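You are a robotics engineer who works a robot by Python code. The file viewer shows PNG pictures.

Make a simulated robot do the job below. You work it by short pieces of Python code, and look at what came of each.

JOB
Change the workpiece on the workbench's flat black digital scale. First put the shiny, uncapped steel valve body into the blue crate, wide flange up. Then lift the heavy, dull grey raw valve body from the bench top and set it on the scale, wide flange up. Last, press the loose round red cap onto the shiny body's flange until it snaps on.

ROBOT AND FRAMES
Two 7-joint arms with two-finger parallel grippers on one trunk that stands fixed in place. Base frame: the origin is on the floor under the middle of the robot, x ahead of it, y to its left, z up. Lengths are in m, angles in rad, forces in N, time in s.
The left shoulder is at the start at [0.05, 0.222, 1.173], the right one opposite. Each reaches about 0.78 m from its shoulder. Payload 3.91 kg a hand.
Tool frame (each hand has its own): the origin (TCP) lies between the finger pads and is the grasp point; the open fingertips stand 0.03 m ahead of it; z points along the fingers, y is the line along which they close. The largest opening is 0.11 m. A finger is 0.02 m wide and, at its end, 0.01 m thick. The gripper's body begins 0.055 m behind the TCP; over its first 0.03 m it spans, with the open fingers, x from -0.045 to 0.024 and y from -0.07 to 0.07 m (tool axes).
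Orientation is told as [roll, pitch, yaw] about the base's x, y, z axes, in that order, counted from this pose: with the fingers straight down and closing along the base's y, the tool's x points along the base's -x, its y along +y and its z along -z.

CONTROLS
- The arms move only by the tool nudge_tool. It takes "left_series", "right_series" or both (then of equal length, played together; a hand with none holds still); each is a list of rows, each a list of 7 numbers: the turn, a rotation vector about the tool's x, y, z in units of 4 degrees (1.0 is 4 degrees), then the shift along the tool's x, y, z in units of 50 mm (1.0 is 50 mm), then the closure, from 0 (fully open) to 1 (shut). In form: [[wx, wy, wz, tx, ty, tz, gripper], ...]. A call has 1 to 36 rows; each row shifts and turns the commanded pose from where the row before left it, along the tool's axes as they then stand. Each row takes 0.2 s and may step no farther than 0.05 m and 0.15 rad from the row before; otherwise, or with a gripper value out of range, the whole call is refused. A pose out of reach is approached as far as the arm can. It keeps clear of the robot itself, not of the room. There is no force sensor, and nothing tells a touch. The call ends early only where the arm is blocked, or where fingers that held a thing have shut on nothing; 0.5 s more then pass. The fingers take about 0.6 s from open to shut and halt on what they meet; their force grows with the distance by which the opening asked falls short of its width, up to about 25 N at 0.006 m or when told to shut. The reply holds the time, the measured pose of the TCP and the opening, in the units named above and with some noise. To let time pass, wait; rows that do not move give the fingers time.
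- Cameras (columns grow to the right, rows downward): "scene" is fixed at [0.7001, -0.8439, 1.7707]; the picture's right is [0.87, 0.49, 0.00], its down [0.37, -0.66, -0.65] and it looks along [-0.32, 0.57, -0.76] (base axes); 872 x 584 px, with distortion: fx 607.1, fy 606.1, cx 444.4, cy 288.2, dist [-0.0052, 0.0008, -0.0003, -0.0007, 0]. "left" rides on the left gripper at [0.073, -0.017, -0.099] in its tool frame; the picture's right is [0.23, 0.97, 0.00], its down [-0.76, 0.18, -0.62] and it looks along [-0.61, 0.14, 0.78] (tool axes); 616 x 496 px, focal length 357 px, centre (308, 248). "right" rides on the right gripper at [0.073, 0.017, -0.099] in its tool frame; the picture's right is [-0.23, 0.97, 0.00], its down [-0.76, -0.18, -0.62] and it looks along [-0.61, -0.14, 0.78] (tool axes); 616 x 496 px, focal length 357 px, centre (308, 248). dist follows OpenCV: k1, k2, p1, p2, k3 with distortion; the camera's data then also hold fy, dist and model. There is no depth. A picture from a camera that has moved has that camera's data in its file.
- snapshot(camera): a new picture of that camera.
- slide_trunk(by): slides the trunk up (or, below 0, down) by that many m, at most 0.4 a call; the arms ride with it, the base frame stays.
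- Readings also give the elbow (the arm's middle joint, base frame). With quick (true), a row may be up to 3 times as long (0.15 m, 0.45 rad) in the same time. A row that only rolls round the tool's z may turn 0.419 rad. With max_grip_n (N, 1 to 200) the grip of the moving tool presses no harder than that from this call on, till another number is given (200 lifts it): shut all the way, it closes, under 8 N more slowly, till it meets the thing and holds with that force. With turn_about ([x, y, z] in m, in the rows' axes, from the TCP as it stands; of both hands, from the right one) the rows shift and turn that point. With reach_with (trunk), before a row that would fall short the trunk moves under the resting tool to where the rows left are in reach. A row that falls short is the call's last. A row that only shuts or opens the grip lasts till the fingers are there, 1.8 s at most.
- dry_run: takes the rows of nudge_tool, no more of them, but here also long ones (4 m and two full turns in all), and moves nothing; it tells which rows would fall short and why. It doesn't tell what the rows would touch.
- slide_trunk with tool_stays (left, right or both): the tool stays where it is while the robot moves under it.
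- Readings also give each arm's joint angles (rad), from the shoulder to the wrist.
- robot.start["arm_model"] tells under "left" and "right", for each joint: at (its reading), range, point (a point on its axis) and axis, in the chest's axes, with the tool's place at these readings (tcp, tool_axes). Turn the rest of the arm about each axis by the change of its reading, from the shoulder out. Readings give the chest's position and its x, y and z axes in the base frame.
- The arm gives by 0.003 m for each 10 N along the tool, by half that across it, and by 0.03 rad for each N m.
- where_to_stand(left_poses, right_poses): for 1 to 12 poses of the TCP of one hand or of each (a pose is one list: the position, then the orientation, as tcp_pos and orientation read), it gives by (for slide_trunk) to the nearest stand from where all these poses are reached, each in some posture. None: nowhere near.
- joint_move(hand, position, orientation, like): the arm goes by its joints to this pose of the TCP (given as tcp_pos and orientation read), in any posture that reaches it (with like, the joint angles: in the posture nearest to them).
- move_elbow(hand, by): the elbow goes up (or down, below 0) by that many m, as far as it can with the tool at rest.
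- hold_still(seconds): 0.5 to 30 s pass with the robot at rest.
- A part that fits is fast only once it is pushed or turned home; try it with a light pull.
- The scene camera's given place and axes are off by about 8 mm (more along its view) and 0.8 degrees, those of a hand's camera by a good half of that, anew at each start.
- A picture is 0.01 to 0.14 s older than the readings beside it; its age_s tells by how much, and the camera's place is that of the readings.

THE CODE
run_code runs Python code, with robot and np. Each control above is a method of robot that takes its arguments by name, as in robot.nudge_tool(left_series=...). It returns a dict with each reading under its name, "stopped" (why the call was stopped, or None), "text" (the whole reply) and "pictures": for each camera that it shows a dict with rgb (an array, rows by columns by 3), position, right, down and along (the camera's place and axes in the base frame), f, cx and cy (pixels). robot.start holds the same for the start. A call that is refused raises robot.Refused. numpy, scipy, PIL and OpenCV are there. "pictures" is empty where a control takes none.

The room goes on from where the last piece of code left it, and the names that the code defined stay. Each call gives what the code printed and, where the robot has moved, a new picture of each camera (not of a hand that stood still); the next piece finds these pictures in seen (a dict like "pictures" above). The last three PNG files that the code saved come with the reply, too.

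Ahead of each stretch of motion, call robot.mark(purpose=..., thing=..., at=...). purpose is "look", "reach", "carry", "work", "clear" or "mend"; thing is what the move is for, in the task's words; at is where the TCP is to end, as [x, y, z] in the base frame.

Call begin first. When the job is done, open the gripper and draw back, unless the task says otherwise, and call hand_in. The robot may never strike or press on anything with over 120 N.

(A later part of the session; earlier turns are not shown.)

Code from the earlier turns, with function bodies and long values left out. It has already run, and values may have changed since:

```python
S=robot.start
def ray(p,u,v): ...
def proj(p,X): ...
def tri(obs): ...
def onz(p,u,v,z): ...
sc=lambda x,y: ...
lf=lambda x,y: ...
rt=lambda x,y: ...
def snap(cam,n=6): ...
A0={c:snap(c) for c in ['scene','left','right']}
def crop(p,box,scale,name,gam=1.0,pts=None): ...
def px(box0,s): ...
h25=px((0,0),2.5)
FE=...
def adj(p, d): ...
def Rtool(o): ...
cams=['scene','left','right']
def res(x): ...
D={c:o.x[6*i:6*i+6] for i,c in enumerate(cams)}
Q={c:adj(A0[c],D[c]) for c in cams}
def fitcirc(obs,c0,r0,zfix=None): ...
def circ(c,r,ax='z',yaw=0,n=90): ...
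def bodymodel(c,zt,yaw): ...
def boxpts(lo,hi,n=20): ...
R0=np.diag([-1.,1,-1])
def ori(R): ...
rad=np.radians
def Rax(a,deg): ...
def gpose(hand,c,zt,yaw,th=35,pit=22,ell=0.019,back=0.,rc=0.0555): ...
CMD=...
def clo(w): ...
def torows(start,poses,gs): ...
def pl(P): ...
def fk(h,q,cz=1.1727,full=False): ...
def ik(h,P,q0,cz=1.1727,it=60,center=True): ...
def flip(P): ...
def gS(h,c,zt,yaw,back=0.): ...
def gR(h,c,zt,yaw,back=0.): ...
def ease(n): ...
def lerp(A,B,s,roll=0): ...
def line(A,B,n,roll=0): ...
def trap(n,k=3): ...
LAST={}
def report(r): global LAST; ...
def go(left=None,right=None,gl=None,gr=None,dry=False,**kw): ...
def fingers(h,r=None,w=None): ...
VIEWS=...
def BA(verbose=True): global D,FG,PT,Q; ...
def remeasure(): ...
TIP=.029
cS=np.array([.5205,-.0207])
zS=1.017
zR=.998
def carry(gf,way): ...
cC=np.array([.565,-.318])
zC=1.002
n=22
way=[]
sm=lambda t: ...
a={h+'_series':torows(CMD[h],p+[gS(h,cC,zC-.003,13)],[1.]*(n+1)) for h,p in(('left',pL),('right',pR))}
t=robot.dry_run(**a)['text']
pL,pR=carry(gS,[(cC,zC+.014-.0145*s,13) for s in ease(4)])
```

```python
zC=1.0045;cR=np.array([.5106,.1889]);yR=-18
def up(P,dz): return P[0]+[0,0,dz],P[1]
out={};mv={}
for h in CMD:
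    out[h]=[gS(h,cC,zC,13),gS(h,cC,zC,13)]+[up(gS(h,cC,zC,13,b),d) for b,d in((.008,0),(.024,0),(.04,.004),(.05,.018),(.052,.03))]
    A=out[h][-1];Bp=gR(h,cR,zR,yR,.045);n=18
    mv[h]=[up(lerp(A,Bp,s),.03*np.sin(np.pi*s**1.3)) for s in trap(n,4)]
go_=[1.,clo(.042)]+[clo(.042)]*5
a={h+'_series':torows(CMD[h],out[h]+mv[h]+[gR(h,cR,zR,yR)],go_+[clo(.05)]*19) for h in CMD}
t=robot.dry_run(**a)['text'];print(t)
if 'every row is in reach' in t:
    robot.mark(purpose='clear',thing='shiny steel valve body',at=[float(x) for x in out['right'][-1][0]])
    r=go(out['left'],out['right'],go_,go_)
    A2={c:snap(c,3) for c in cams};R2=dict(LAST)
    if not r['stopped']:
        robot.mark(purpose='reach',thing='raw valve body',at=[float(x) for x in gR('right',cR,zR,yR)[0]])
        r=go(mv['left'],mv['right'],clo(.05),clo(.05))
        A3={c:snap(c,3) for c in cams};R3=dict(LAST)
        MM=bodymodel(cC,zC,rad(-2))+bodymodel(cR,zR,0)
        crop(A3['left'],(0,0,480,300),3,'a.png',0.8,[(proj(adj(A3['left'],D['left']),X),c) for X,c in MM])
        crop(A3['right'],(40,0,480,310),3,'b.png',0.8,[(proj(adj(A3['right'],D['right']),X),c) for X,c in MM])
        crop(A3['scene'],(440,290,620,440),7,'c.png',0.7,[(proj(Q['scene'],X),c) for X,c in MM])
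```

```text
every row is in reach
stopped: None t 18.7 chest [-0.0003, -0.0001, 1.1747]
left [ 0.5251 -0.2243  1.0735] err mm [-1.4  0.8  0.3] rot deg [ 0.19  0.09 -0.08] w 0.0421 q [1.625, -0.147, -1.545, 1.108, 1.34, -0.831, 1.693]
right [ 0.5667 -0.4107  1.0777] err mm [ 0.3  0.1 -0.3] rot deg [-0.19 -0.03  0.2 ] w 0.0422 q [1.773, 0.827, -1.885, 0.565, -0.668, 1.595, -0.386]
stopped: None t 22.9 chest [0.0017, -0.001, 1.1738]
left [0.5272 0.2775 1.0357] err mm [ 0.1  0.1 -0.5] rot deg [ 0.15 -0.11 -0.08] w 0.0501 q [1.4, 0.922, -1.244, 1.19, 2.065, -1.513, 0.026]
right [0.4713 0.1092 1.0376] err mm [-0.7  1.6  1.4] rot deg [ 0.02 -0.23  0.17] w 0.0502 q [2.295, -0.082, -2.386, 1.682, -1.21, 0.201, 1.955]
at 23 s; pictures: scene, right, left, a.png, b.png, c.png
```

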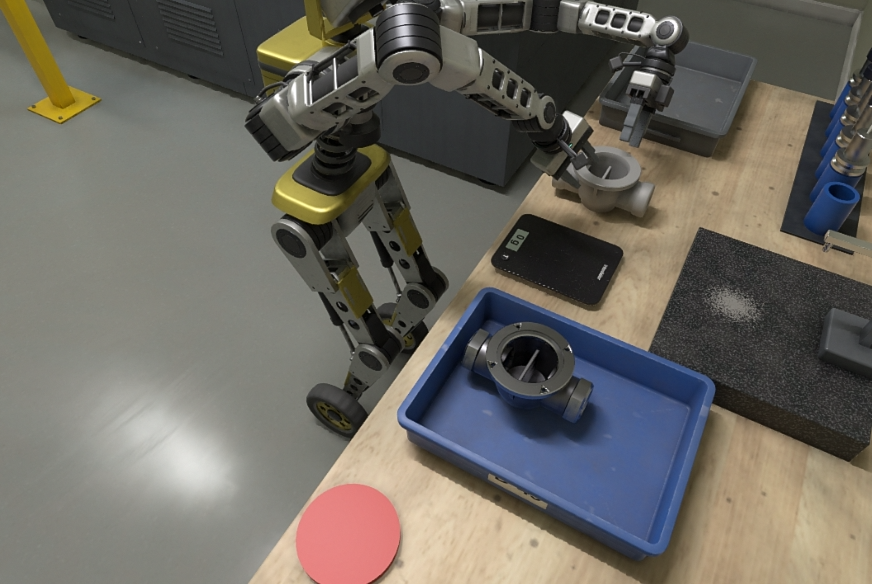

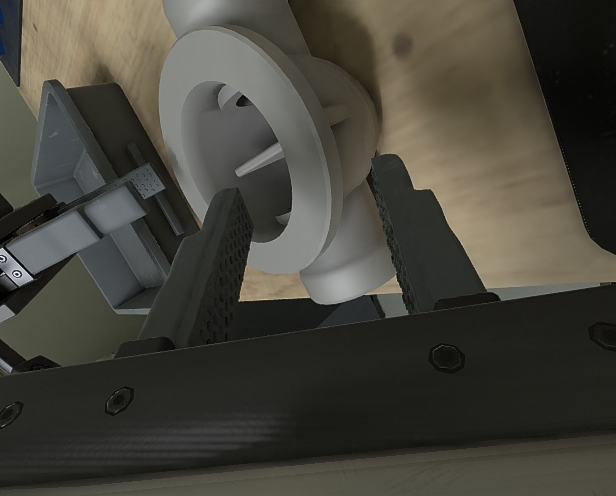

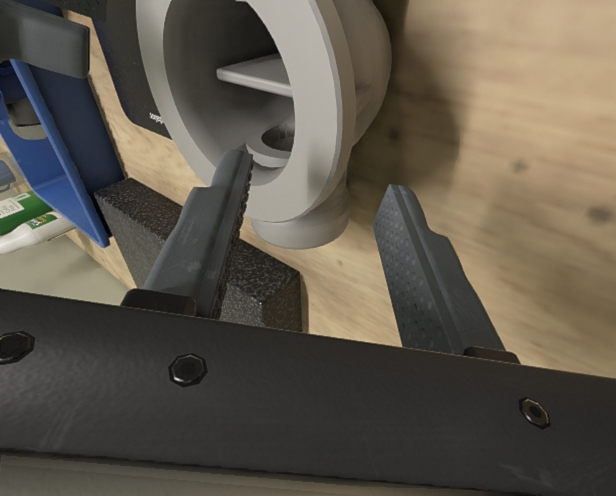

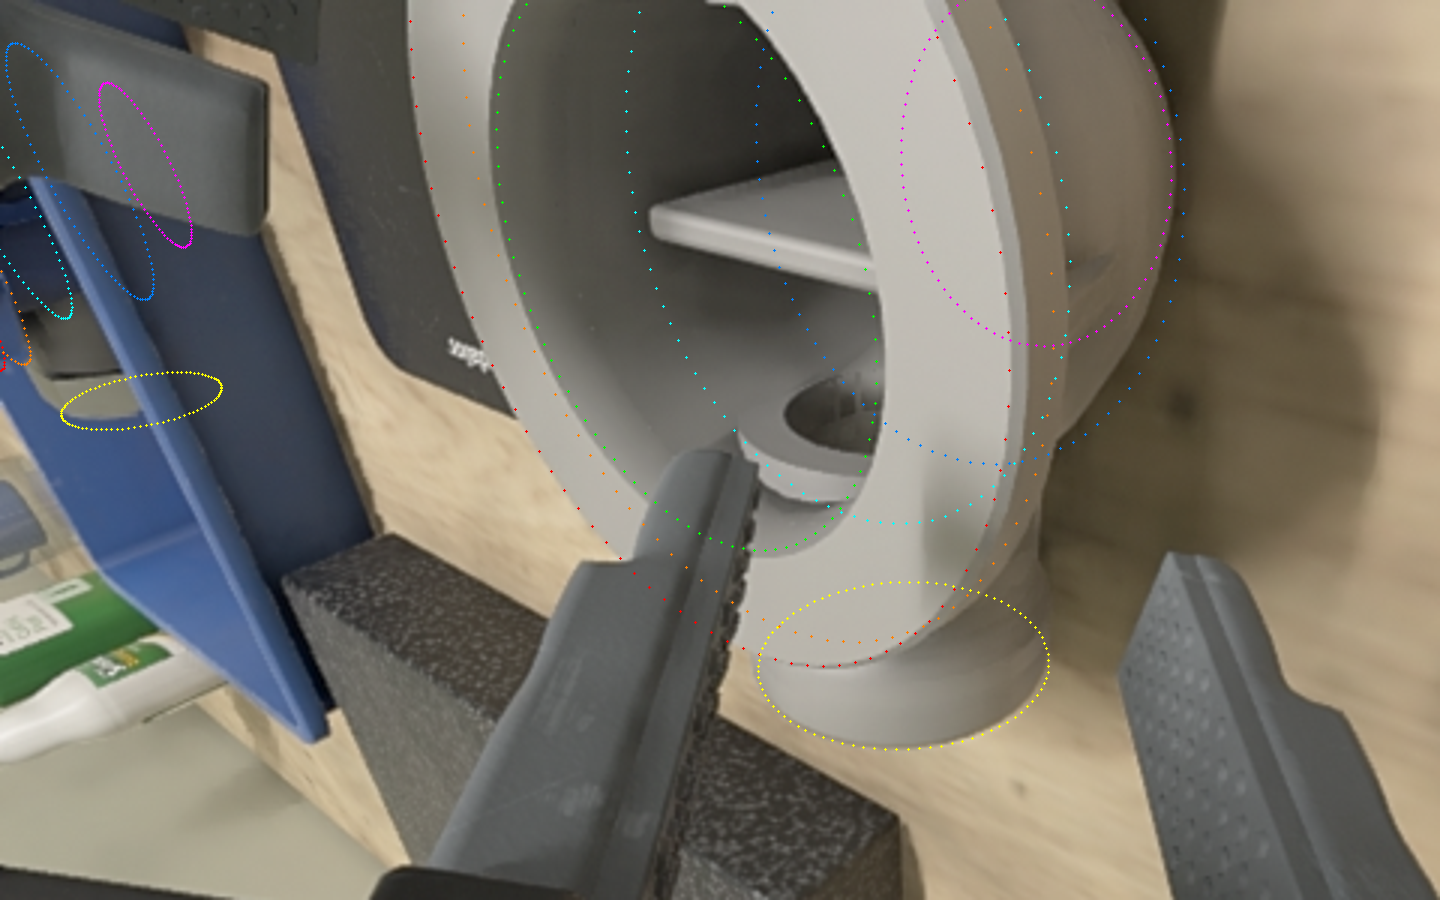

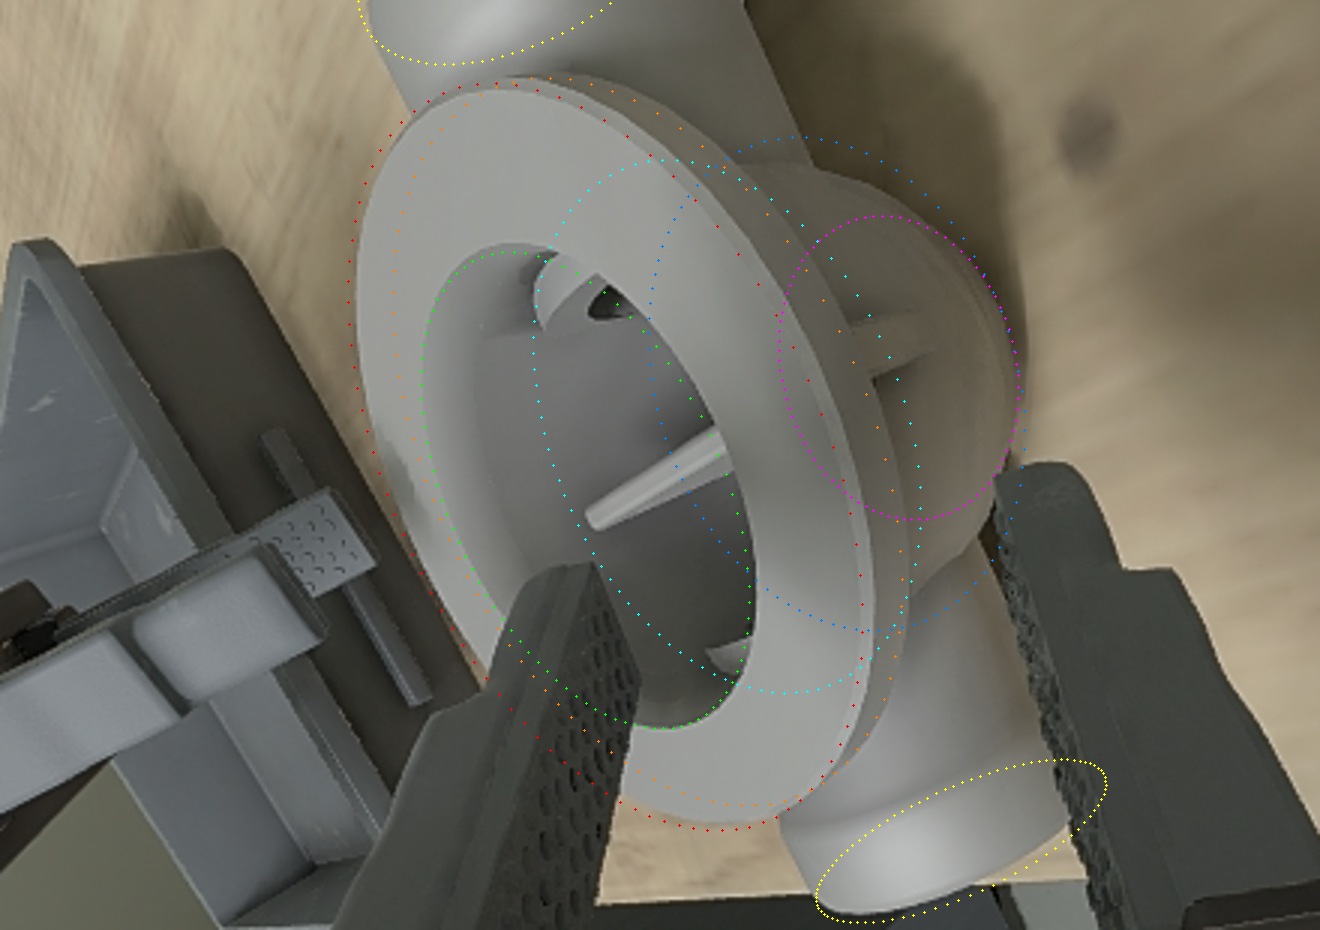

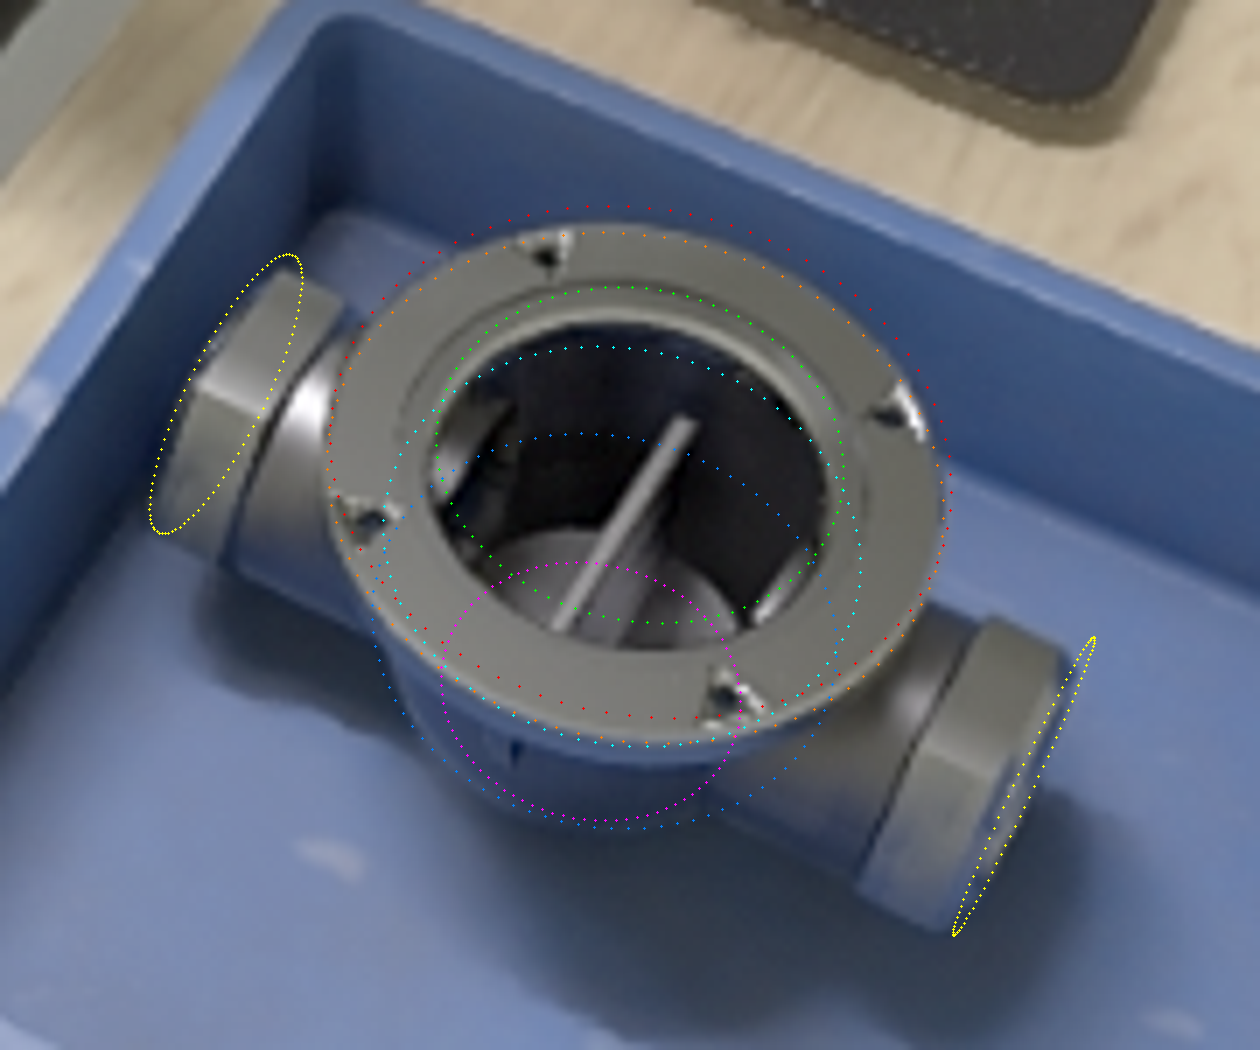

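```python
n=5
pL=line(CMD['left'],gR('left',cR,zR,yR),n);pR=line(CMD['right'],gR('right',cR,zR,yR),n)
pL+=[pL[-1]];pR+=[pR[-1]];g=[clo(.05)]*n+[1.]
robot.mark(purpose='reach',thing='raw valve body',at=[float(x) for x in pR[-1][0]])
r=go(pL,pR,g,g)
```

```text
stopped: None t 25.1 chest [0.0012, -0.0, 1.1711]
left [0.528  0.25   1.0017] err mm [0.4 1.3 0.2] rot deg [ 0.15 -0.11 -0.08] w 0.0247 q [1.356, 0.901, -1.297, 1.251, 2.063, -1.396, 0.047]
right [0.4881 0.1307 1.0019] err mm [-1.1  0.2  0.4] rot deg [ 0.15 -0.22  0.08] w 0.0249 q [2.171, -0.155, -2.396, 1.548, -1.281, 0.201, 1.998]
at 25 s; pictures: scene, right, left
```

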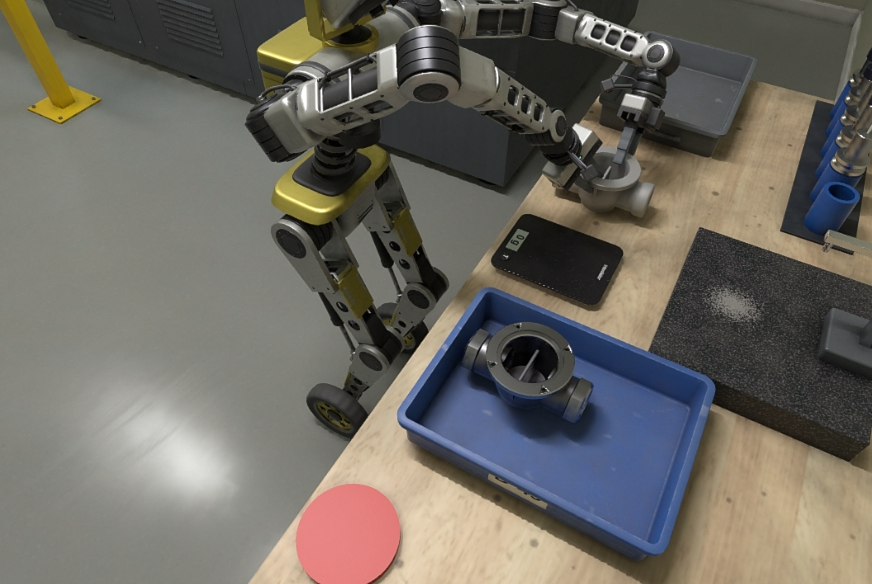

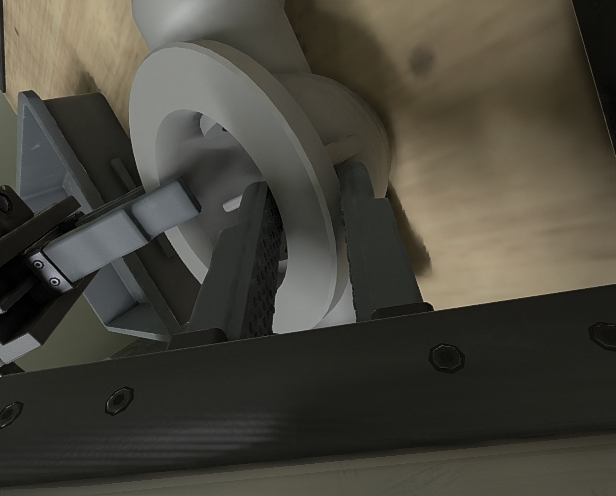

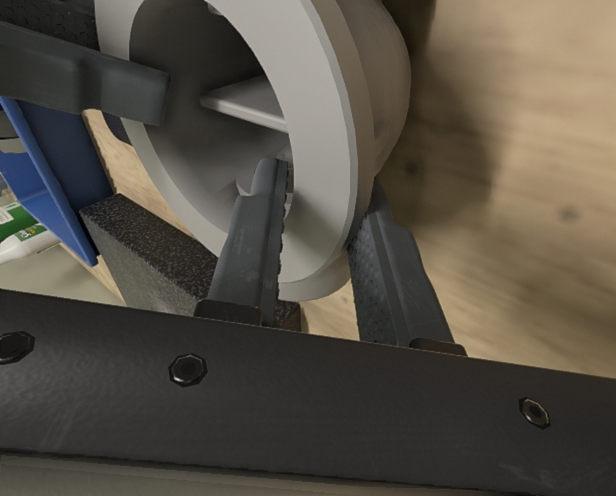

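```python
pL,pR=carry(gR,[(cR,zR+.05*s,yR) for s in ease(7)])
robot.mark(purpose='carry',thing='raw valve body',at=[float(x) for x in pR[-1][0]])
r=go(pL,pR)
```

```text
stopped: None t 26.9 chest [0.0044, 0.0019, 1.173]
left [0.5301 0.2504 1.0485] err mm [ 2.5  1.7 -3. ] rot deg [ 0.37  0.43 -0.07] w 0.0247 q [1.442, 0.894, -1.265, 1.246, 2.066, -1.494, 0.115]
right [0.4915 0.1325 1.0504] err mm [ 2.3  2.  -1.1] rot deg [-0.02  0.36  0.36] w 0.0249 q [2.162, -0.03, -2.208, 1.541, -1.253, 0.41, 1.869]
at 27 s; pictures: scene, right, left
```

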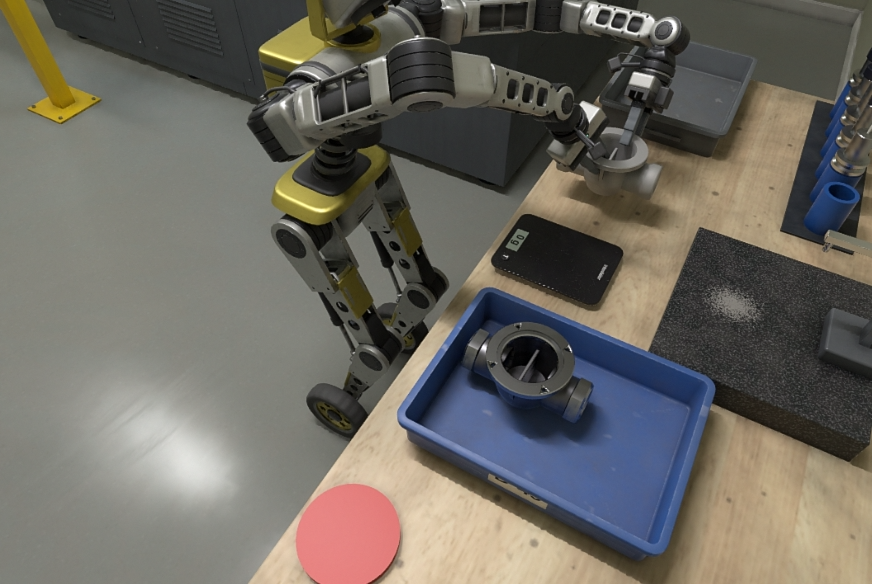

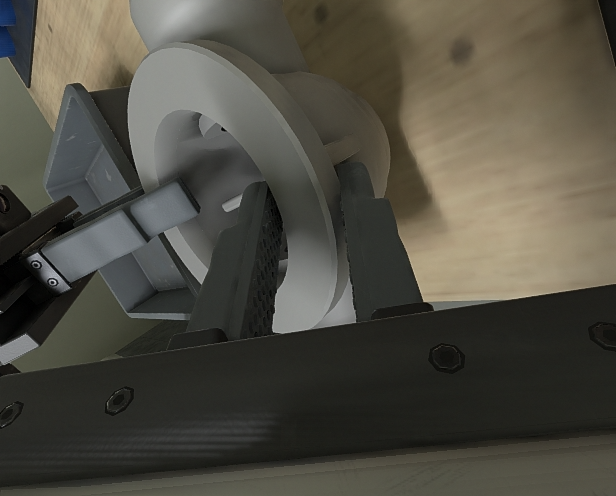

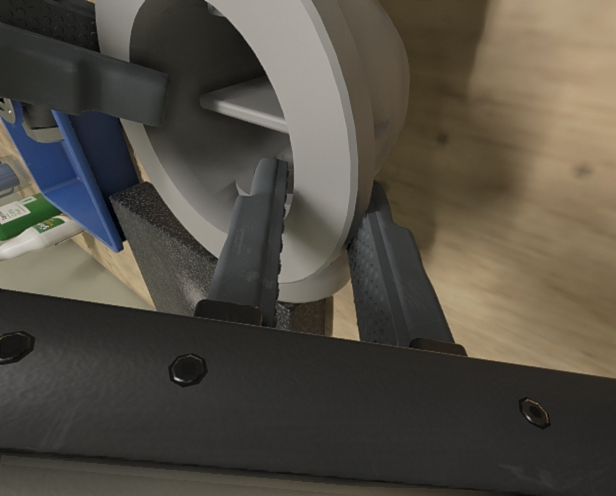

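```python
cP=np.array([.514,-.0205]);zP=zR+.0185
n=18;way=[]
for i in range(1,n+1):
    a=sm(i/12);b=sm((i-10)/8)
    way.append((cR+(cP-cR)*a,zR+.05+(zP-zR-.05)*b,yR))
pL,pR=carry(gR,way)
a={h+'_series':torows(CMD[h],p,[1.]*n) for h,p in(('left',pL),('right',pR))}
t=robot.dry_run(**a)['text'];print(t)
if 'every row is in reach' in t:
    robot.mark(purpose='carry',thing='raw valve body',at=[float(x) for x in pR[-1][0]])
    r=go(pL,pR)
```

```text
every row is in reach
stopped: None t 30.9 chest [0.0025, -0.0003, 1.1731]
left [0.5336 0.0392 1.0208] err mm [ 2.6 -0.1  0.8] rot deg [-0.03  0.16  0.05] w 0.0247 q [1.428, 0.518, -1.354, 1.342, 1.904, -1.185, 0.489]
right [ 0.4949 -0.08    1.0218] err mm [ 2.3 -1.1  1.8] rot deg [-0.06  0.    0.32] w 0.0249 q [2.053, 0.686, -2.197, 1.902, -1.457, 0.496, 1.538]
at 31 s; pictures: scene, right, left
```

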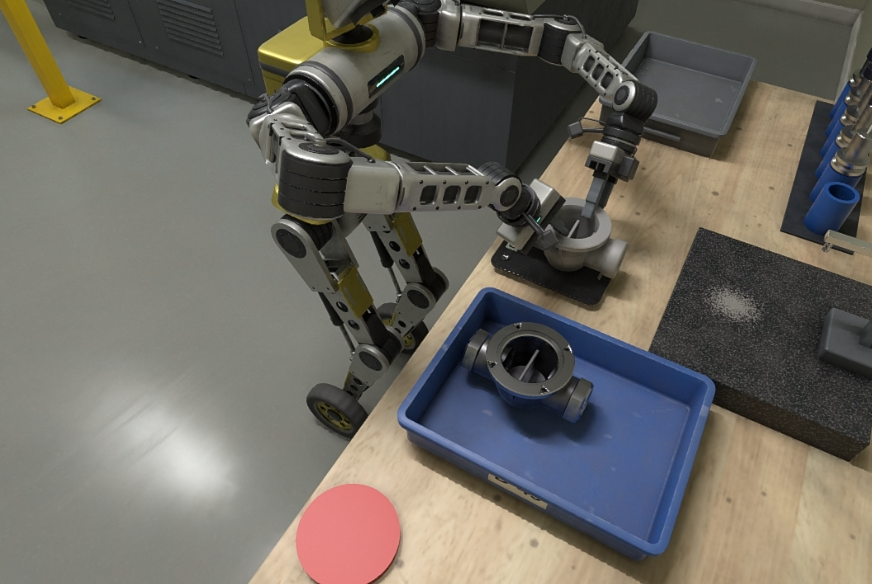

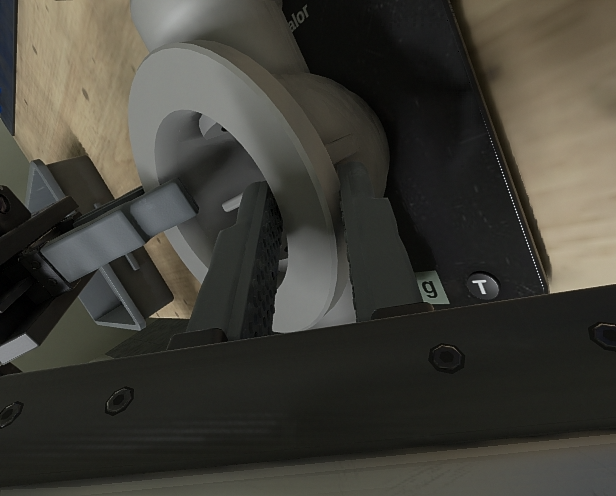

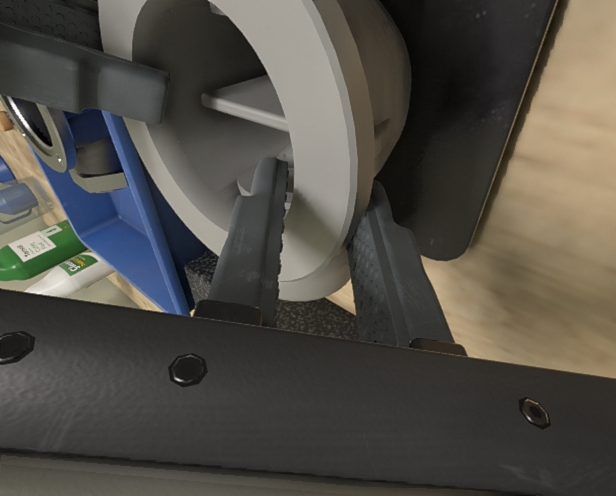

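```python
print('red bit',onz(Q['right'],*h25(450,868),.91),'box',onz(Q['right'],*h25(50,825),.901))
for x in (.34,.36,.38):
    o_,d_=ray(Q['right'],*h25(100,535));print('handle',o_+d_*(x-o_[0])/d_[0])
o_,d_=ray(Q['right'],*h25(600,437));print('top underside',o_+d_*(.367-o_[0])/d_[0])
cK=np.array([.4494,-.6516]);zT=.901
yawP=-12
dP=Rax('z',yawP)@[1.,0,0]
RP=Rax('z',yawP)@Rax('y',-30)@R0@Rax('z',180)
def pullpose(c,d,z): # lowest tip edge at distance d beyond c, height z
    return np.array([c[0],c[1],z])+dP*d-RP@[-.01,0,TIP],RP
def Rside(yaw,down): return Rax('z',yaw)@Rax('y',down)@np.array([[0,0,1.],[1,0,0],[0,1,0]])
def sidepose(tip,yaw,down):
    R=Rside(yaw,down);return np.array(tip)-R[:,2]*TIP,R
RPr=Rax('y',-10)@R0@Rax('z',130)
seq=[up(gR('right',cP,zP,yR,.05),.02),pullpose(cK,.083,zT+.06),pullpose(cK,.083,zT+.004),pullpose(cK,.022,zT+.004),pullpose(cK,.025,zT+.05),sidepose([.31,-.642,.96],0,20),sidepose([.31,-.642,.907],0,0),sidepose([.352,-.642,.907],0,0),sidepose([.352,-.642,1.04],0,0),sidepose([.515,-.32,1.05],0,8),sidepose([.515,-.32,1.022],0,8),sidepose([.47,-.32,1.025],0,8),(np.array([.56,-.32,1.07]),RPr),(np.array([.56,-.32,1.02]),RPr)]
q=np.array(LAST['right_joint angles']);prev=CMD['right']
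for P in seq:
    for s in (.25,.5,.75,1): q,e,mg=ik('right',lerp(prev,P,s),q,it=25)
    prev=P;print(np.round(P[0],3),np.round(q,2),round(e,4),round(mg.min(),2),mg.argmin()+1,'elbow',fk('right',q,full=True)[2][3])
print(robot.dry_run(right_series=torows(CMD['right'],seq,[.5]*len(seq)))['text'])
def campose(h,P):
    p0=A0[h];R=Rtool(S[h+'_orientation']);t=np.array(S[h+'_tcp_pos']);q=dict(p0)
    q['position']=P[0]+P[1]@R.T@(p0['position']-t)
    for k in('right','down','along'):q[k]=P[1]@R.T@p0[k]
    return adj(q,D[h])
for th,yw in((38,-18),(48,-22),(55,-25)):
    P=up(gpose('left',cP,zP,yw,th,12,.018,.07),.06);print(th,P[0],proj(campose('left',P),[*cC,zC]))
MM=bodymodel(cC,zC,rad(-2))
crop(A2['left'],(0,0,480,300),3,'a.png',0.7,[(proj(adj(A2['left'],D['left']),X),c) for X,c in MM[:3]])
crop(A2['right'],(40,0,480,310),3,'b.png',0.7,[(proj(adj(A2['right'],D['right']),X),c) for X,c in MM[:3]])
```

```text
red bit [ 0.7044 -0.5939  0.91  ] box [ 0.5835 -0.9044  0.901 ]
handle [ 0.34   -0.658   0.9056]
handle [ 0.36   -0.7061  0.8587]
handle [ 0.38   -0.7541  0.8119]
top underside [ 0.367  -0.3392  0.8643]
[ 0.473 -0.104  1.079] [ 1.66  0.91 -1.5   1.98 -1.58  0.99  1.5 ] 0.0 0.53 4 elbow [ 0.2484 -0.4441  1.1926]
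[ 0.525 -0.668  0.991] [ 1.45  1.13 -1.4   0.59 -1.46  1.07 -0.38] 0.0 0.55 4 elbow [ 0.1954 -0.4823  1.1591]
[ 0.525 -0.668  0.935] [ 1.29  1.08 -1.32  0.52 -1.42  0.97 -0.45] 0.0 0.48 4 elbow [ 0.2029 -0.4754  1.1336]
[ 0.465 -0.655  0.935] [ 1.12  1.4  -1.28  1.03 -1.45  0.89 -0.21] 0.0 1.0 4 elbow [ 0.1155 -0.5122  1.1476]
[ 0.468 -0.656  0.981] [ 1.19  1.41 -1.19  1.05 -1.53  1.03 -0.19] 0.0 0.98 6 elbow [ 0.114  -0.513   1.1548]
[ 0.283 -0.642  0.97 ] [ 2.25  2.38 -2.05  1.56 -1.    0.79 -2.74] 0.0 0.19 2 elbow [-0.1024 -0.4405  1.0381]
[ 0.281 -0.642  0.907] [ 2.83  2.57 -2.    1.26 -1.1   1.14 -3.  ] 0.0483 0.0 2 elbow [-0.0149 -0.3995  0.9418]
[ 0.323 -0.642  0.907] [ 2.92  2.57 -2.08  1.22 -1.14  1.08 -3.  ] 0.0378 0.0 2 elbow [ 0.0075 -0.3989  0.9361]
[ 0.323 -0.642  1.04 ] [ 2.56  2.42 -2.05  1.54 -0.92  0.8  -2.84] 0.0 0.15 2 elbow [-0.0593 -0.4323  0.9913]
[ 0.486 -0.32   1.054] [ 1.36  1.46 -1.72  2.28 -0.3  -0.84 -2.92] 0.0 0.08 7 elbow [ 0.1009 -0.5158  1.1586]
[ 0.486 -0.32   1.026] [ 1.46  1.42 -1.93  2.24 -0.44 -0.87 -2.79] 0.0 0.21 7 elbow [ 0.1121 -0.5136  1.1585]
[ 0.441 -0.32   1.029] [ 1.15  1.55 -1.67  2.38 -0.5  -0.9  -2.81] 0.0 0.13 4 elbow [ 0.0726 -0.5194  1.1603]
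[ 0.56 -0.32  1.07] [ 1.79  0.83 -1.64  1.28  1.61 -1.54 -3.  ] 0.1684 0.0 7 elbow [ 0.2618 -0.4274  1.2177]
[ 0.56 -0.32  1.02] [ 1.7   0.85 -1.67  1.32  1.58 -1.44 -3.  ] 0.1623 0.0 7 elbow [ 0.2608 -0.4317  1.1987]
right hand would fall short: row 7, 8, 10 (row 7: joint 7 at its end (1 is at the shoulder); short by 0.006 m and 0.035 rad; another posture of the arm reaches the last pose; with reach_with the robot looks for a place from which the rows are in reach)
38 [0.5302 0.0839 1.1339] [[115.3621  75.2284]]
48 [0.5412 0.0919 1.1245] [[170.5587  90.4955]]
55 [0.5496 0.0957 1.1169] [[204.3695 103.3114]]
at 31 s; pictures: scene, a.png, b.png
```

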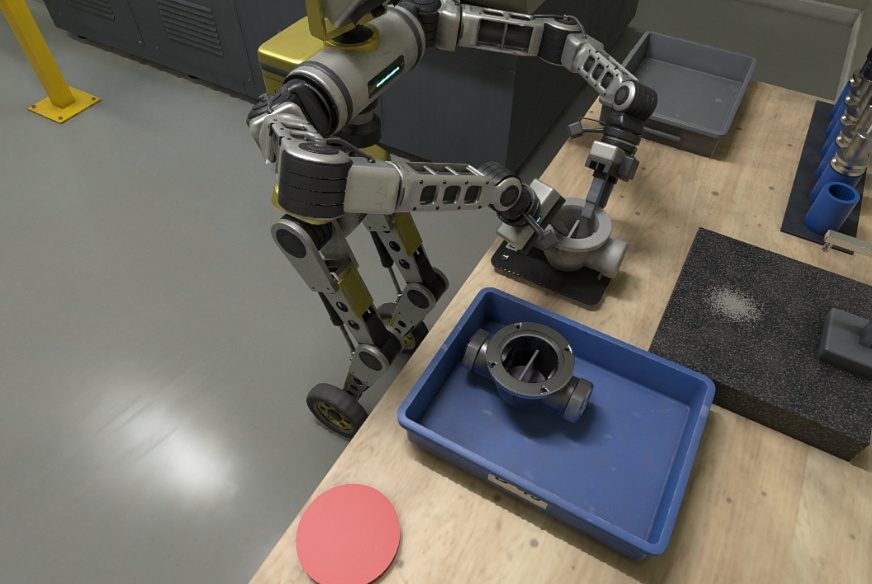

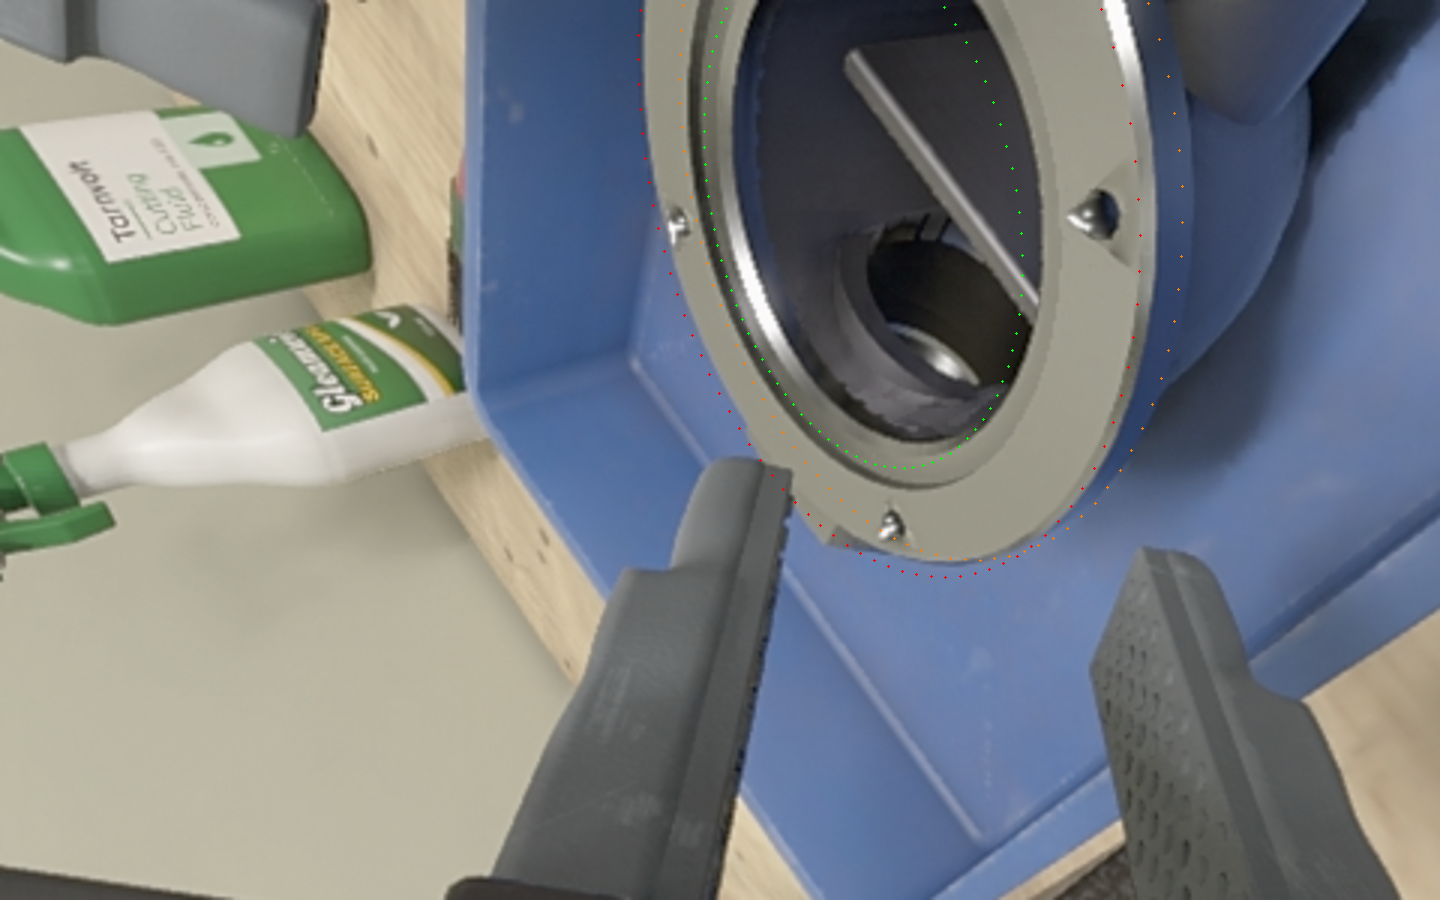

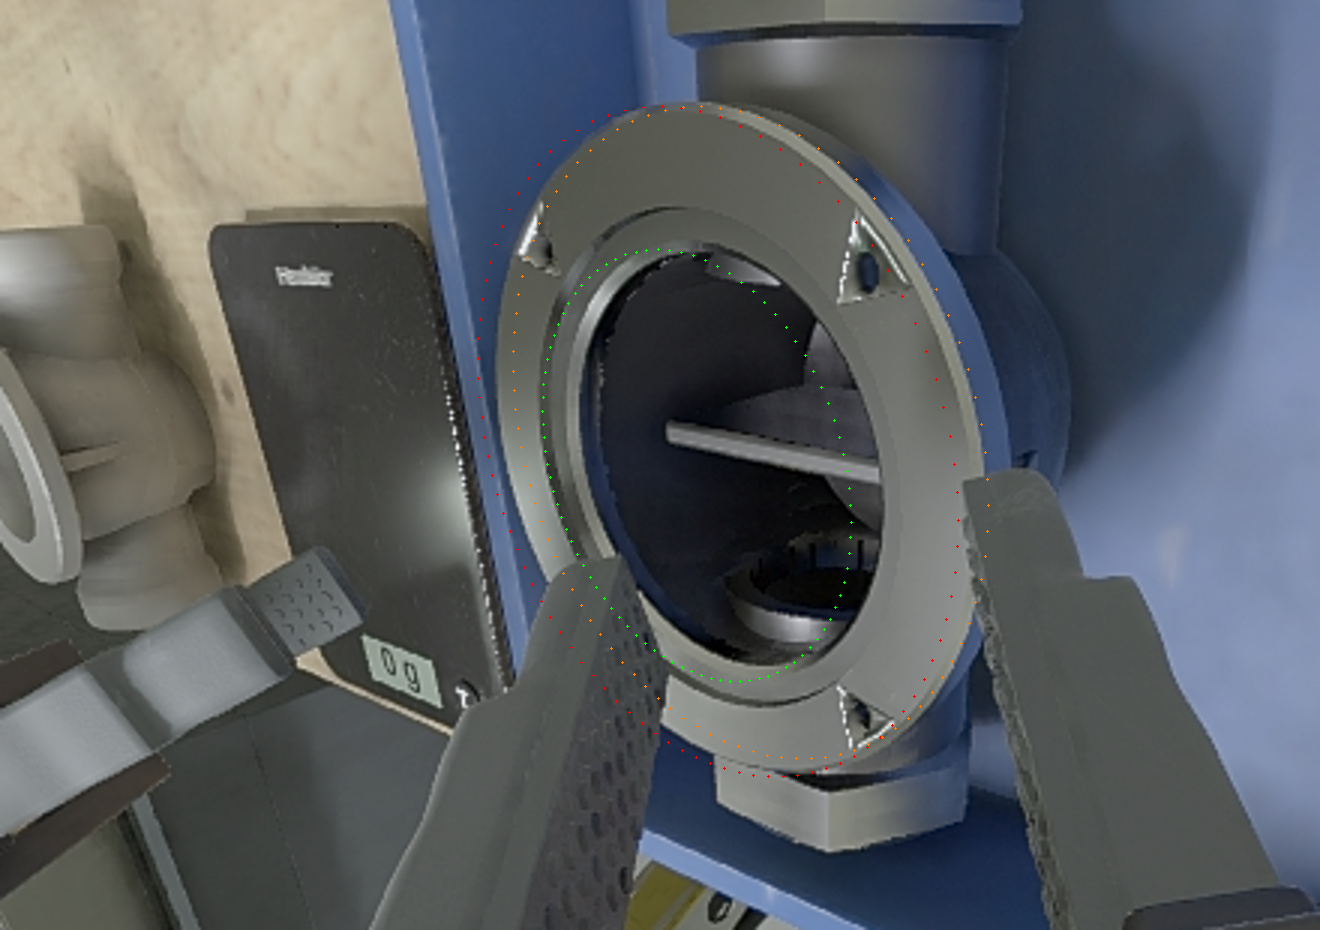

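```python
l3b=px((0,0),3);r3b=px((40,0),3);s7=px((440,290),7)
VIEWS['l2']=(A2['left'],'left');VIEWS['r2']=(A2['right'],'right')
FE['g--']=dict(scene=s7(372,520),r2=r3b(860,716))
FE['g-+']=dict(scene=s7(546,256),l2=l3b(1095,212))
FE['g+-']=dict(scene=s7(727,697),l2=l3b(680,226),r2=r3b(866,268))
FE['g++']=dict(scene=s7(893,414),l2=l3b(892,524),r2=r3b(540,250))
FE['gdiv']=dict(scene=s7(684,422),r2=r3b(668,431))
FE['da']['r2']=r3b(442,709);FE['db']['r2']=r3b(430,660)
BA()
print(np.mean([PT[k] for k in('g--','g-+','g+-','g++')],0))
remeasure()
def Rside(yaw,down): return Rax('z',yaw)@Rax('y',down)@np.array([[0,0,1.],[-1,0,0],[0,-1,0]])
RPr=Rax('y',-10)@R0@Rax('z',230)
for yw in (0,-20):
  e_=Rax('z',yw)@[1.,0,0];cc=np.array([.403,-.642,.907])
  seq=[up(gR('right',cP,zP,yR,.05),.02),pullpose(cK,.083,zT+.06),pullpose(cK,.083,zT+.004),pullpose(cK,.022,zT+.004),pullpose(cK,.025,zT+.05),sidepose(cc-e_*.09+[0,0,.05],yw,20),sidepose(cc-e_*.09,yw,0),sidepose(cc-e_*.05,yw,0),sidepose(cc-e_*.05+[0,0,.13],yw,0),sidepose([.515,-.32,1.05],0,8),sidepose([.515,-.32,1.022],0,8),sidepose([.47,-.32,1.025],0,8),(np.array([.56,-.32,1.07]),RPr),(np.array([.56,-.32,1.02]),RPr)]
  q=np.array(LAST['right_joint angles']);prev=CMD['right']
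  for P in seq:
    for s in (.25,.5,.75,1): q,e,mg=ik('right',lerp(prev,P,s),q,it=25)
    prev=P;print(np.round(P[0],3),np.round(q,2),round(e,4),round(mg.min(),2),mg.argmin()+1,'elbow',fk('right',q,full=True)[2][3])
  print(robot.dry_run(right_series=torows(CMD['right'],seq,[.5]*len(seq)))['text'])
```

```text
finger left left 1 1 [-1.0097 -3.3161]
finger l1 left 1 1 [2.0417 1.7834]
finger r1 right -1 -1 [ 0.4965 -3.1343]
finger r1 left -1 1 [-3.0148 -0.8003]
finger r1 left 1 1 [-2.9257  0.2343]
42.696598105290484 {'scene': array([ 0.0001,  0.008 , -0.0047,  0.0013,  0.0055,  0.0039]), 'left': array([-0.0053,  0.0011,  0.001 , -0.0041,  0.0008,  0.01  ]), 'right': array([-0.0008, -0.0032,  0.0011,  0.0009, -0.0005,  0.0058])} [0.0099 0.0016 0.0294]
h-- [ 0.4782 -0.0625  1.0169]
h-+ [0.4785 0.0213 1.0171]
h+- [ 0.5627 -0.0624  1.0169]
h++ [0.5624 0.0214 1.0171]
T [ 0.4141 -0.0755  0.9212]
da [ 0.4025 -0.0504  0.9188]
db [ 0.4266 -0.0505  0.9196]
hx1 [ 0.4242 -0.0395  0.9975]
hx2 [ 0.4414 -0.0394  0.9975]
hx3 [ 0.4257 -0.0591  0.9629]
hx4 [ 0.4415 -0.0591  0.9643]
hx5 [ 0.6163 -0.0398  0.9975]
hx6 [ 0.6167 -0.0012  0.9972]
div [0.5201 0.0148 0.9905]
k1 [0.7241 0.3434 0.9027]
k2 [0.5147 0.3885 0.9027]
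c1 [ 0.5319 -0.3869  0.9036]
c2 [ 0.5887 -0.3354  0.9036]
c3 [ 0.6084 -0.399   0.9038]
c4 [ 0.6722 -0.37    0.9039]
c5 [ 0.4344 -0.3536  0.9757]
c6 [ 0.4369 -0.3088  0.9753]
div2 [ 0.5211 -0.0561  0.9895]
k3 [0.5294 0.1231 0.9027]
gr [0.7236 0.1486 0.9015]
g-- [ 0.5226 -0.362   1.0028]
g-+ [ 0.525  -0.2777  1.0015]
g+- [ 0.6062 -0.3643  1.0015]
g++ [ 0.6088 -0.2805  1.0021]
gdiv [ 0.5665 -0.2866  0.9766]
[ 0.5657 -0.3211  1.002 ]
raw flange (array([0.5105, 0.1887, 0.9979, 0.067 ]), np.float64(0.0015297323986527556))
raw bore (array([0.5106, 0.1893, 0.9991, 0.0446]), np.float64(0.0012680578490439562))
cap (array([ 0.4499, -0.6514,  0.9119,  0.0706]), np.float64(0.0021252328972957563))
crate rim inner [array([ 0.4431, -0.2243,  0.976 ]), array([ 0.4442, -0.4853,  0.976 ]), array([ 0.4583, -0.4903,  0.976 ]), array([ 0.8078, -0.4897,  0.976 ]), array([ 0.8199, -0.478 ,  0.976 ]), array([ 0.8196, -0.2313,  0.976 ]), array([ 0.8047, -0.2165,  0.976 ]), array([ 0.4555, -0.2147,  0.976 ])]
crate floor [array([ 0.4491, -0.2185,  0.904 ]), array([ 0.4477, -0.4544,  0.904 ]), array([ 0.811 , -0.2182,  0.904 ]), array([ 0.8142, -0.4537,  0.904 ])]
edge [array([ 0.3706, -0.7675,  0.901 ]), array([ 0.3698, -0.4864,  0.901 ]), array([ 0.3694, -0.0498,  0.901 ]), array([0.3717, 0.5695, 0.901 ])] [array([ 0.3659, -0.7549,  0.901 ]), array([ 0.3674, -0.4997,  0.901 ]), array([ 0.3673, -0.2099,  0.901 ]), array([ 0.3669, -0.0398,  0.901 ]), array([0.3661, 0.177 , 0.901 ])]
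scale [array([ 0.3917, -0.0828,  0.919 ]), array([0.3928, 0.0303, 0.919 ]), array([ 0.4271, -0.1047,  0.919 ]), array([ 0.5895, -0.1096,  0.919 ]), array([ 0.6105, -0.0916,  0.919 ]), array([ 0.6092, -0.0333,  0.919 ])] [array([ 0.4122, -0.1038,  0.919 ]), array([ 0.51  , -0.1047,  0.919 ]), array([ 0.3894, -0.0798,  0.919 ]), array([0.3907, 0.0429, 0.919 ]), array([0.4136, 0.0644, 0.919 ]), array([0.5867, 0.0648, 0.919 ])]
[ 0.473 -0.104  1.079] [ 1.66  0.91 -1.5   1.98 -1.58  0.99  1.5 ] 0.0 0.53 4 elbow [ 0.2484 -0.4441  1.1926]
[ 0.525 -0.668  0.991] [ 1.45  1.13 -1.4   0.59 -1.46  1.07 -0.38] 0.0 0.55 4 elbow [ 0.1954 -0.4823  1.1591]
[ 0.525 -0.668  0.935] [ 1.29  1.08 -1.32  0.52 -1.42  0.97 -0.45] 0.0 0.48 4 elbow [ 0.2029 -0.4754  1.1336]
[ 0.465 -0.655  0.935] [ 1.12  1.4  -1.28  1.03 -1.45  0.89 -0.21] 0.0 1.0 4 elbow [ 0.1155 -0.5122  1.1476]
[ 0.468 -0.656  0.981] [ 1.19  1.41 -1.19  1.05 -1.53  1.03 -0.19] 0.0 0.98 6 elbow [ 0.114  -0.513   1.1548]
[ 0.286 -0.642  0.967] [ 1.21  2.06 -1.94  1.55  0.6   0.62 -0.69] 0.0 0.51 2 elbow [-0.067  -0.4943  1.2085]
[ 0.284 -0.642  0.907] [ 0.35  1.61 -1.74  1.25  1.5   1.41 -1.2 ] 0.0 0.6 6 elbow [ 0.0491 -0.5204  1.165 ]
[ 0.324 -0.642  0.907] [ 0.19  1.58 -1.45  1.21  1.46  1.29 -1.19] 0.0 0.72 6 elbow [ 0.0554 -0.52    1.1566]
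[ 0.324 -0.642  1.037] [ 0.39  1.96 -1.49  1.54  1.39  1.13 -1.1 ] 0.0 0.6 2 elbow [ 0.0151 -0.5048  1.2615]
[ 0.486 -0.32   1.054] [ 1.16  1.46 -1.52  2.28  2.85  0.83 -2.95] 0.0 0.01 5 elbow [ 0.0988 -0.5158  1.1528]
[ 0.486 -0.32   1.026] [ 1.52  1.42 -2.    2.23  2.7   0.88 -2.78] 0.0 0.16 5 elbow [ 0.1135 -0.5135  1.1612]
[ 0.441 -0.32   1.029] [ 1.18  1.55 -1.7   2.38  2.64  0.9  -2.81] 0.0 0.13 4 elbow [ 0.0727 -0.5194  1.1604]
[ 0.56 -0.32  1.07] [-0.97  2.44  0.8   1.28  2.05 -1.24 -1.9 ] 0.0 0.12 2 elbow [ 0.2532 -0.4025  1.2961]
[ 0.56 -0.32  1.02] [-1.02  2.45  0.73  1.31  2.05 -1.1  -1.88] 0.0 0.11 2 elbow [ 0.261  -0.4014  1.284 ]
every row is in reach
[ 0.473 -0.104  1.079] [ 1.66  0.91 -1.5   1.98 -1.58  0.99  1.5 ] 0.0 0.53 4 elbow [ 0.2484 -0.4441  1.1926]
[ 0.525 -0.668  0.991] [ 1.45  1.13 -1.4   0.59 -1.46  1.07 -0.38] 0.0 0.55 4 elbow [ 0.1954 -0.4823  1.1591]
[ 0.525 -0.668  0.935] [ 1.29  1.08 -1.32  0.52 -1.42  0.97 -0.45] 0.0 0.48 4 elbow [ 0.2029 -0.4754  1.1336]
[ 0.465 -0.655  0.935] [ 1.12  1.4  -1.28  1.03 -1.45  0.89 -0.21] 0.0 1.0 4 elbow [ 0.1155 -0.5122  1.1476]
[ 0.468 -0.656  0.981] [ 1.19  1.41 -1.19  1.05 -1.53  1.03 -0.19] 0.0 0.98 6 elbow [ 0.114  -0.513   1.1548]
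[ 0.293 -0.602  0.967] [ 1.7   2.29 -2.11  1.97 -0.36 -0.1   0.14] 0.0 0.28 2 elbow [-0.13   -0.4576  1.1385]
[ 0.291 -0.601  0.907] [ 2.27  2.54 -2.48  1.7   0.56  0.33 -1.23] 0.0 0.03 2 elbow [-0.122  -0.4011  1.0072]
[ 0.329 -0.615  0.907] [ 2.33  2.39 -2.57  1.62  0.85  0.35 -1.45] 0.0078 0.0 3 elbow [-0.0906 -0.4326  1.0147]
[ 0.329 -0.615  1.037] [ 0.94  2.05 -1.74  1.92  1.86  0.8  -1.75] 0.0 0.52 2 elbow [-0.048  -0.4959  1.2398]
[ 0.486 -0.32   1.054] [ 1.21  1.46 -1.57  2.28  2.85  0.84 -2.94] 0.0 0.01 5 elbow [ 0.0994 -0.5158  1.1543]
[ 0.486 -0.32   1.026] [ 1.52  1.42 -2.    2.23  2.7   0.88 -2.78] 0.0 0.16 5 elbow [ 0.1135 -0.5135  1.1612]
[ 0.441 -0.32   1.029] [ 1.18  1.55 -1.7   2.38  2.64  0.9  -2.81] 0.0 0.13 4 elbow [ 0.0727 -0.5194  1.1604]
[ 0.56 -0.32  1.07] [-0.97  2.44  0.8   1.28  2.05 -1.24 -1.9 ] 0.0 0.12 2 elbow [ 0.2532 -0.4025  1.2961]
[ 0.56 -0.32  1.02] [-1.02  2.45  0.73  1.31  2.05 -1.1  -1.88] 0.0 0.11 2 elbow [ 0.261  -0.4014  1.284 ]
every row is in reach
at 31 s; pictures: scene
```

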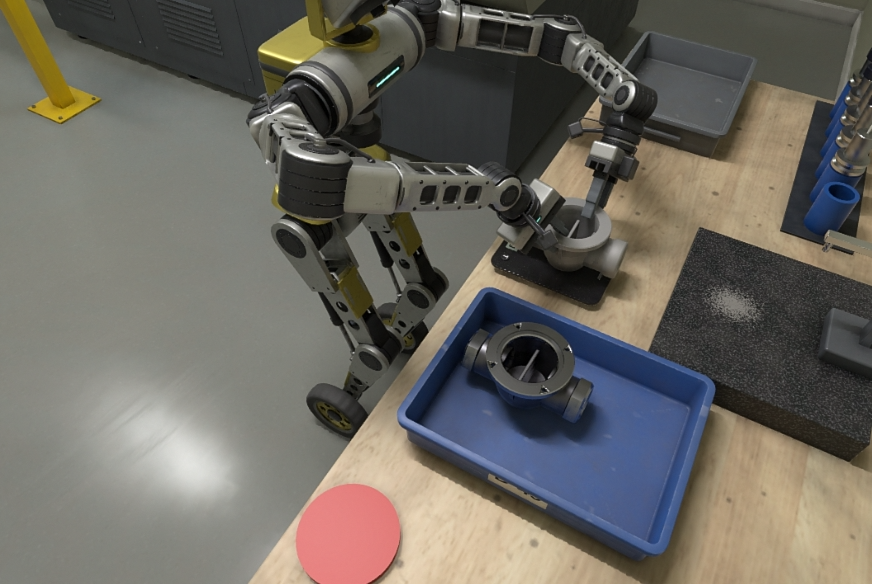

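```python
cC=np.array([.5657,-.3211]);zC=1.002;cK=np.array([.4499,-.6514]);cP2=cP+[.001,0]
oL=[gR('left',cP,zP,yR)]+[up(gR('left',cP2,zP,yR,b),d) for b,d in((.008,0),(.024,0),(.042,.005),(.058,.024),(.067,.047),(.07,.06))]
oR=[gR('right',cP,zP,yR)]+[up(gR('right',cP2,zP,yR,b),d) for b,d in((.008,0),(.022,0),(.036,.002),(.046,.008),(.052,.015),(.055,.02))]
A=oR[-1];Bp=pullpose(cK,.083,zT+.045);n=19
mvR=[up(lerp(A,Bp,s),.085*np.sin(np.pi*s**1.6)) for s in trap(n,4)]
print(np.array([P[0]+P[1][:,2]*TIP for P in mvR]))
t=robot.dry_run(left_series=torows(CMD['left'],oL+[oL[-1]]*n,[clo(.046)]*(7+n)),right_series=torows(CMD['right'],oR+mvR,[clo(.046)]*(7+n)))['text'];print(t)
if 'every row is in reach' in t:
    robot.mark(purpose='clear',thing='raw valve body',at=[float(x) for x in oR[-1][0]])
    r=go(oL,oR,clo(.046),clo(.046))
    if not r['stopped']:
        robot.mark(purpose='reach',thing='red cap',at=[float(x) for x in pullpose(cK,.083,zT+.004)[0]])
        r=go(None,mvR,None,clo(.06))
        A4={c:snap(c,3) for c in cams};R4=dict(LAST)
        MM=[(circ(np.array([*cK,.912]),.0706),(0,255,0)),(circ(np.array([*cK,zT]),.0706),(0,255,255)),(np.c_[np.full(80,.368),np.linspace(-.85,-.45,80),np.full(80,zT)],(255,0,255))]
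        crop(A4['right'],(0,0,616,380),2.8,'a.png',0.9,[(proj(adj(A4['right'],D['right']),X),c) for X,c in MM])
```

```text
[[ 0.4844 -0.0998  1.0587]
 [ 0.4859 -0.1152  1.057 ]
 [ 0.4881 -0.1382  1.0555]
 [ 0.4911 -0.169   1.0553]
 [ 0.4948 -0.2075  1.0573]
 [ 0.4985 -0.2461  1.0611]
 [ 0.5022 -0.2846  1.0661]
 [ 0.506  -0.3232  1.0712]
 [ 0.5097 -0.3617  1.0755]
 [ 0.5134 -0.4003  1.0778]
 [ 0.5172 -0.4389  1.0766]
 [ 0.5209 -0.4775  1.0707]
 [ 0.5246 -0.5161  1.0589]
 [ 0.5284 -0.5547  1.0405]
 [ 0.5321 -0.5933  1.0157]
 [ 0.5351 -0.6242  0.9917]
 [ 0.5373 -0.6473  0.9719]
 [ 0.5388 -0.6627  0.958 ]
 [ 0.5396 -0.6705  0.951 ]]
every row is in reach
stopped: None t 33.0 chest [-0.0006, -0.0002, 1.1731]
left [0.5312 0.0847 1.1345] err mm [-0.   0.8  0.6] rot deg [0.09 0.19 0.07] w 0.046 q [1.616, 0.578, -1.267, 1.295, 2.018, -1.415, 0.518]
right [ 0.4739 -0.1076  1.0828] err mm [ 1.4 -0.8  0.4] rot deg [-0.06  0.    0.32] w 0.0458 q [2.171, 0.831, -2.119, 1.976, -1.307, 0.665, 1.419]
stopped: None t 37.3 chest [0.0007, -0.0007, 1.1724]
left [0.5311 0.0844 1.1345] err mm [-0.1  0.5  0.6] rot deg [ 0.14  0.12 -0.09] w 0.046 q [1.618, 0.576, -1.267, 1.293, 2.019, -1.417, 0.518]
right [ 0.5274 -0.6651  0.978 ] err mm [2.  2.3 1.9] rot deg [ 0.1   0.01 -0.12] w 0.0597 q [1.695, 1.098, -2.068, 0.586, -0.998, 0.922, -0.431]
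at 37 s; pictures: scene, right, left, a.png
```

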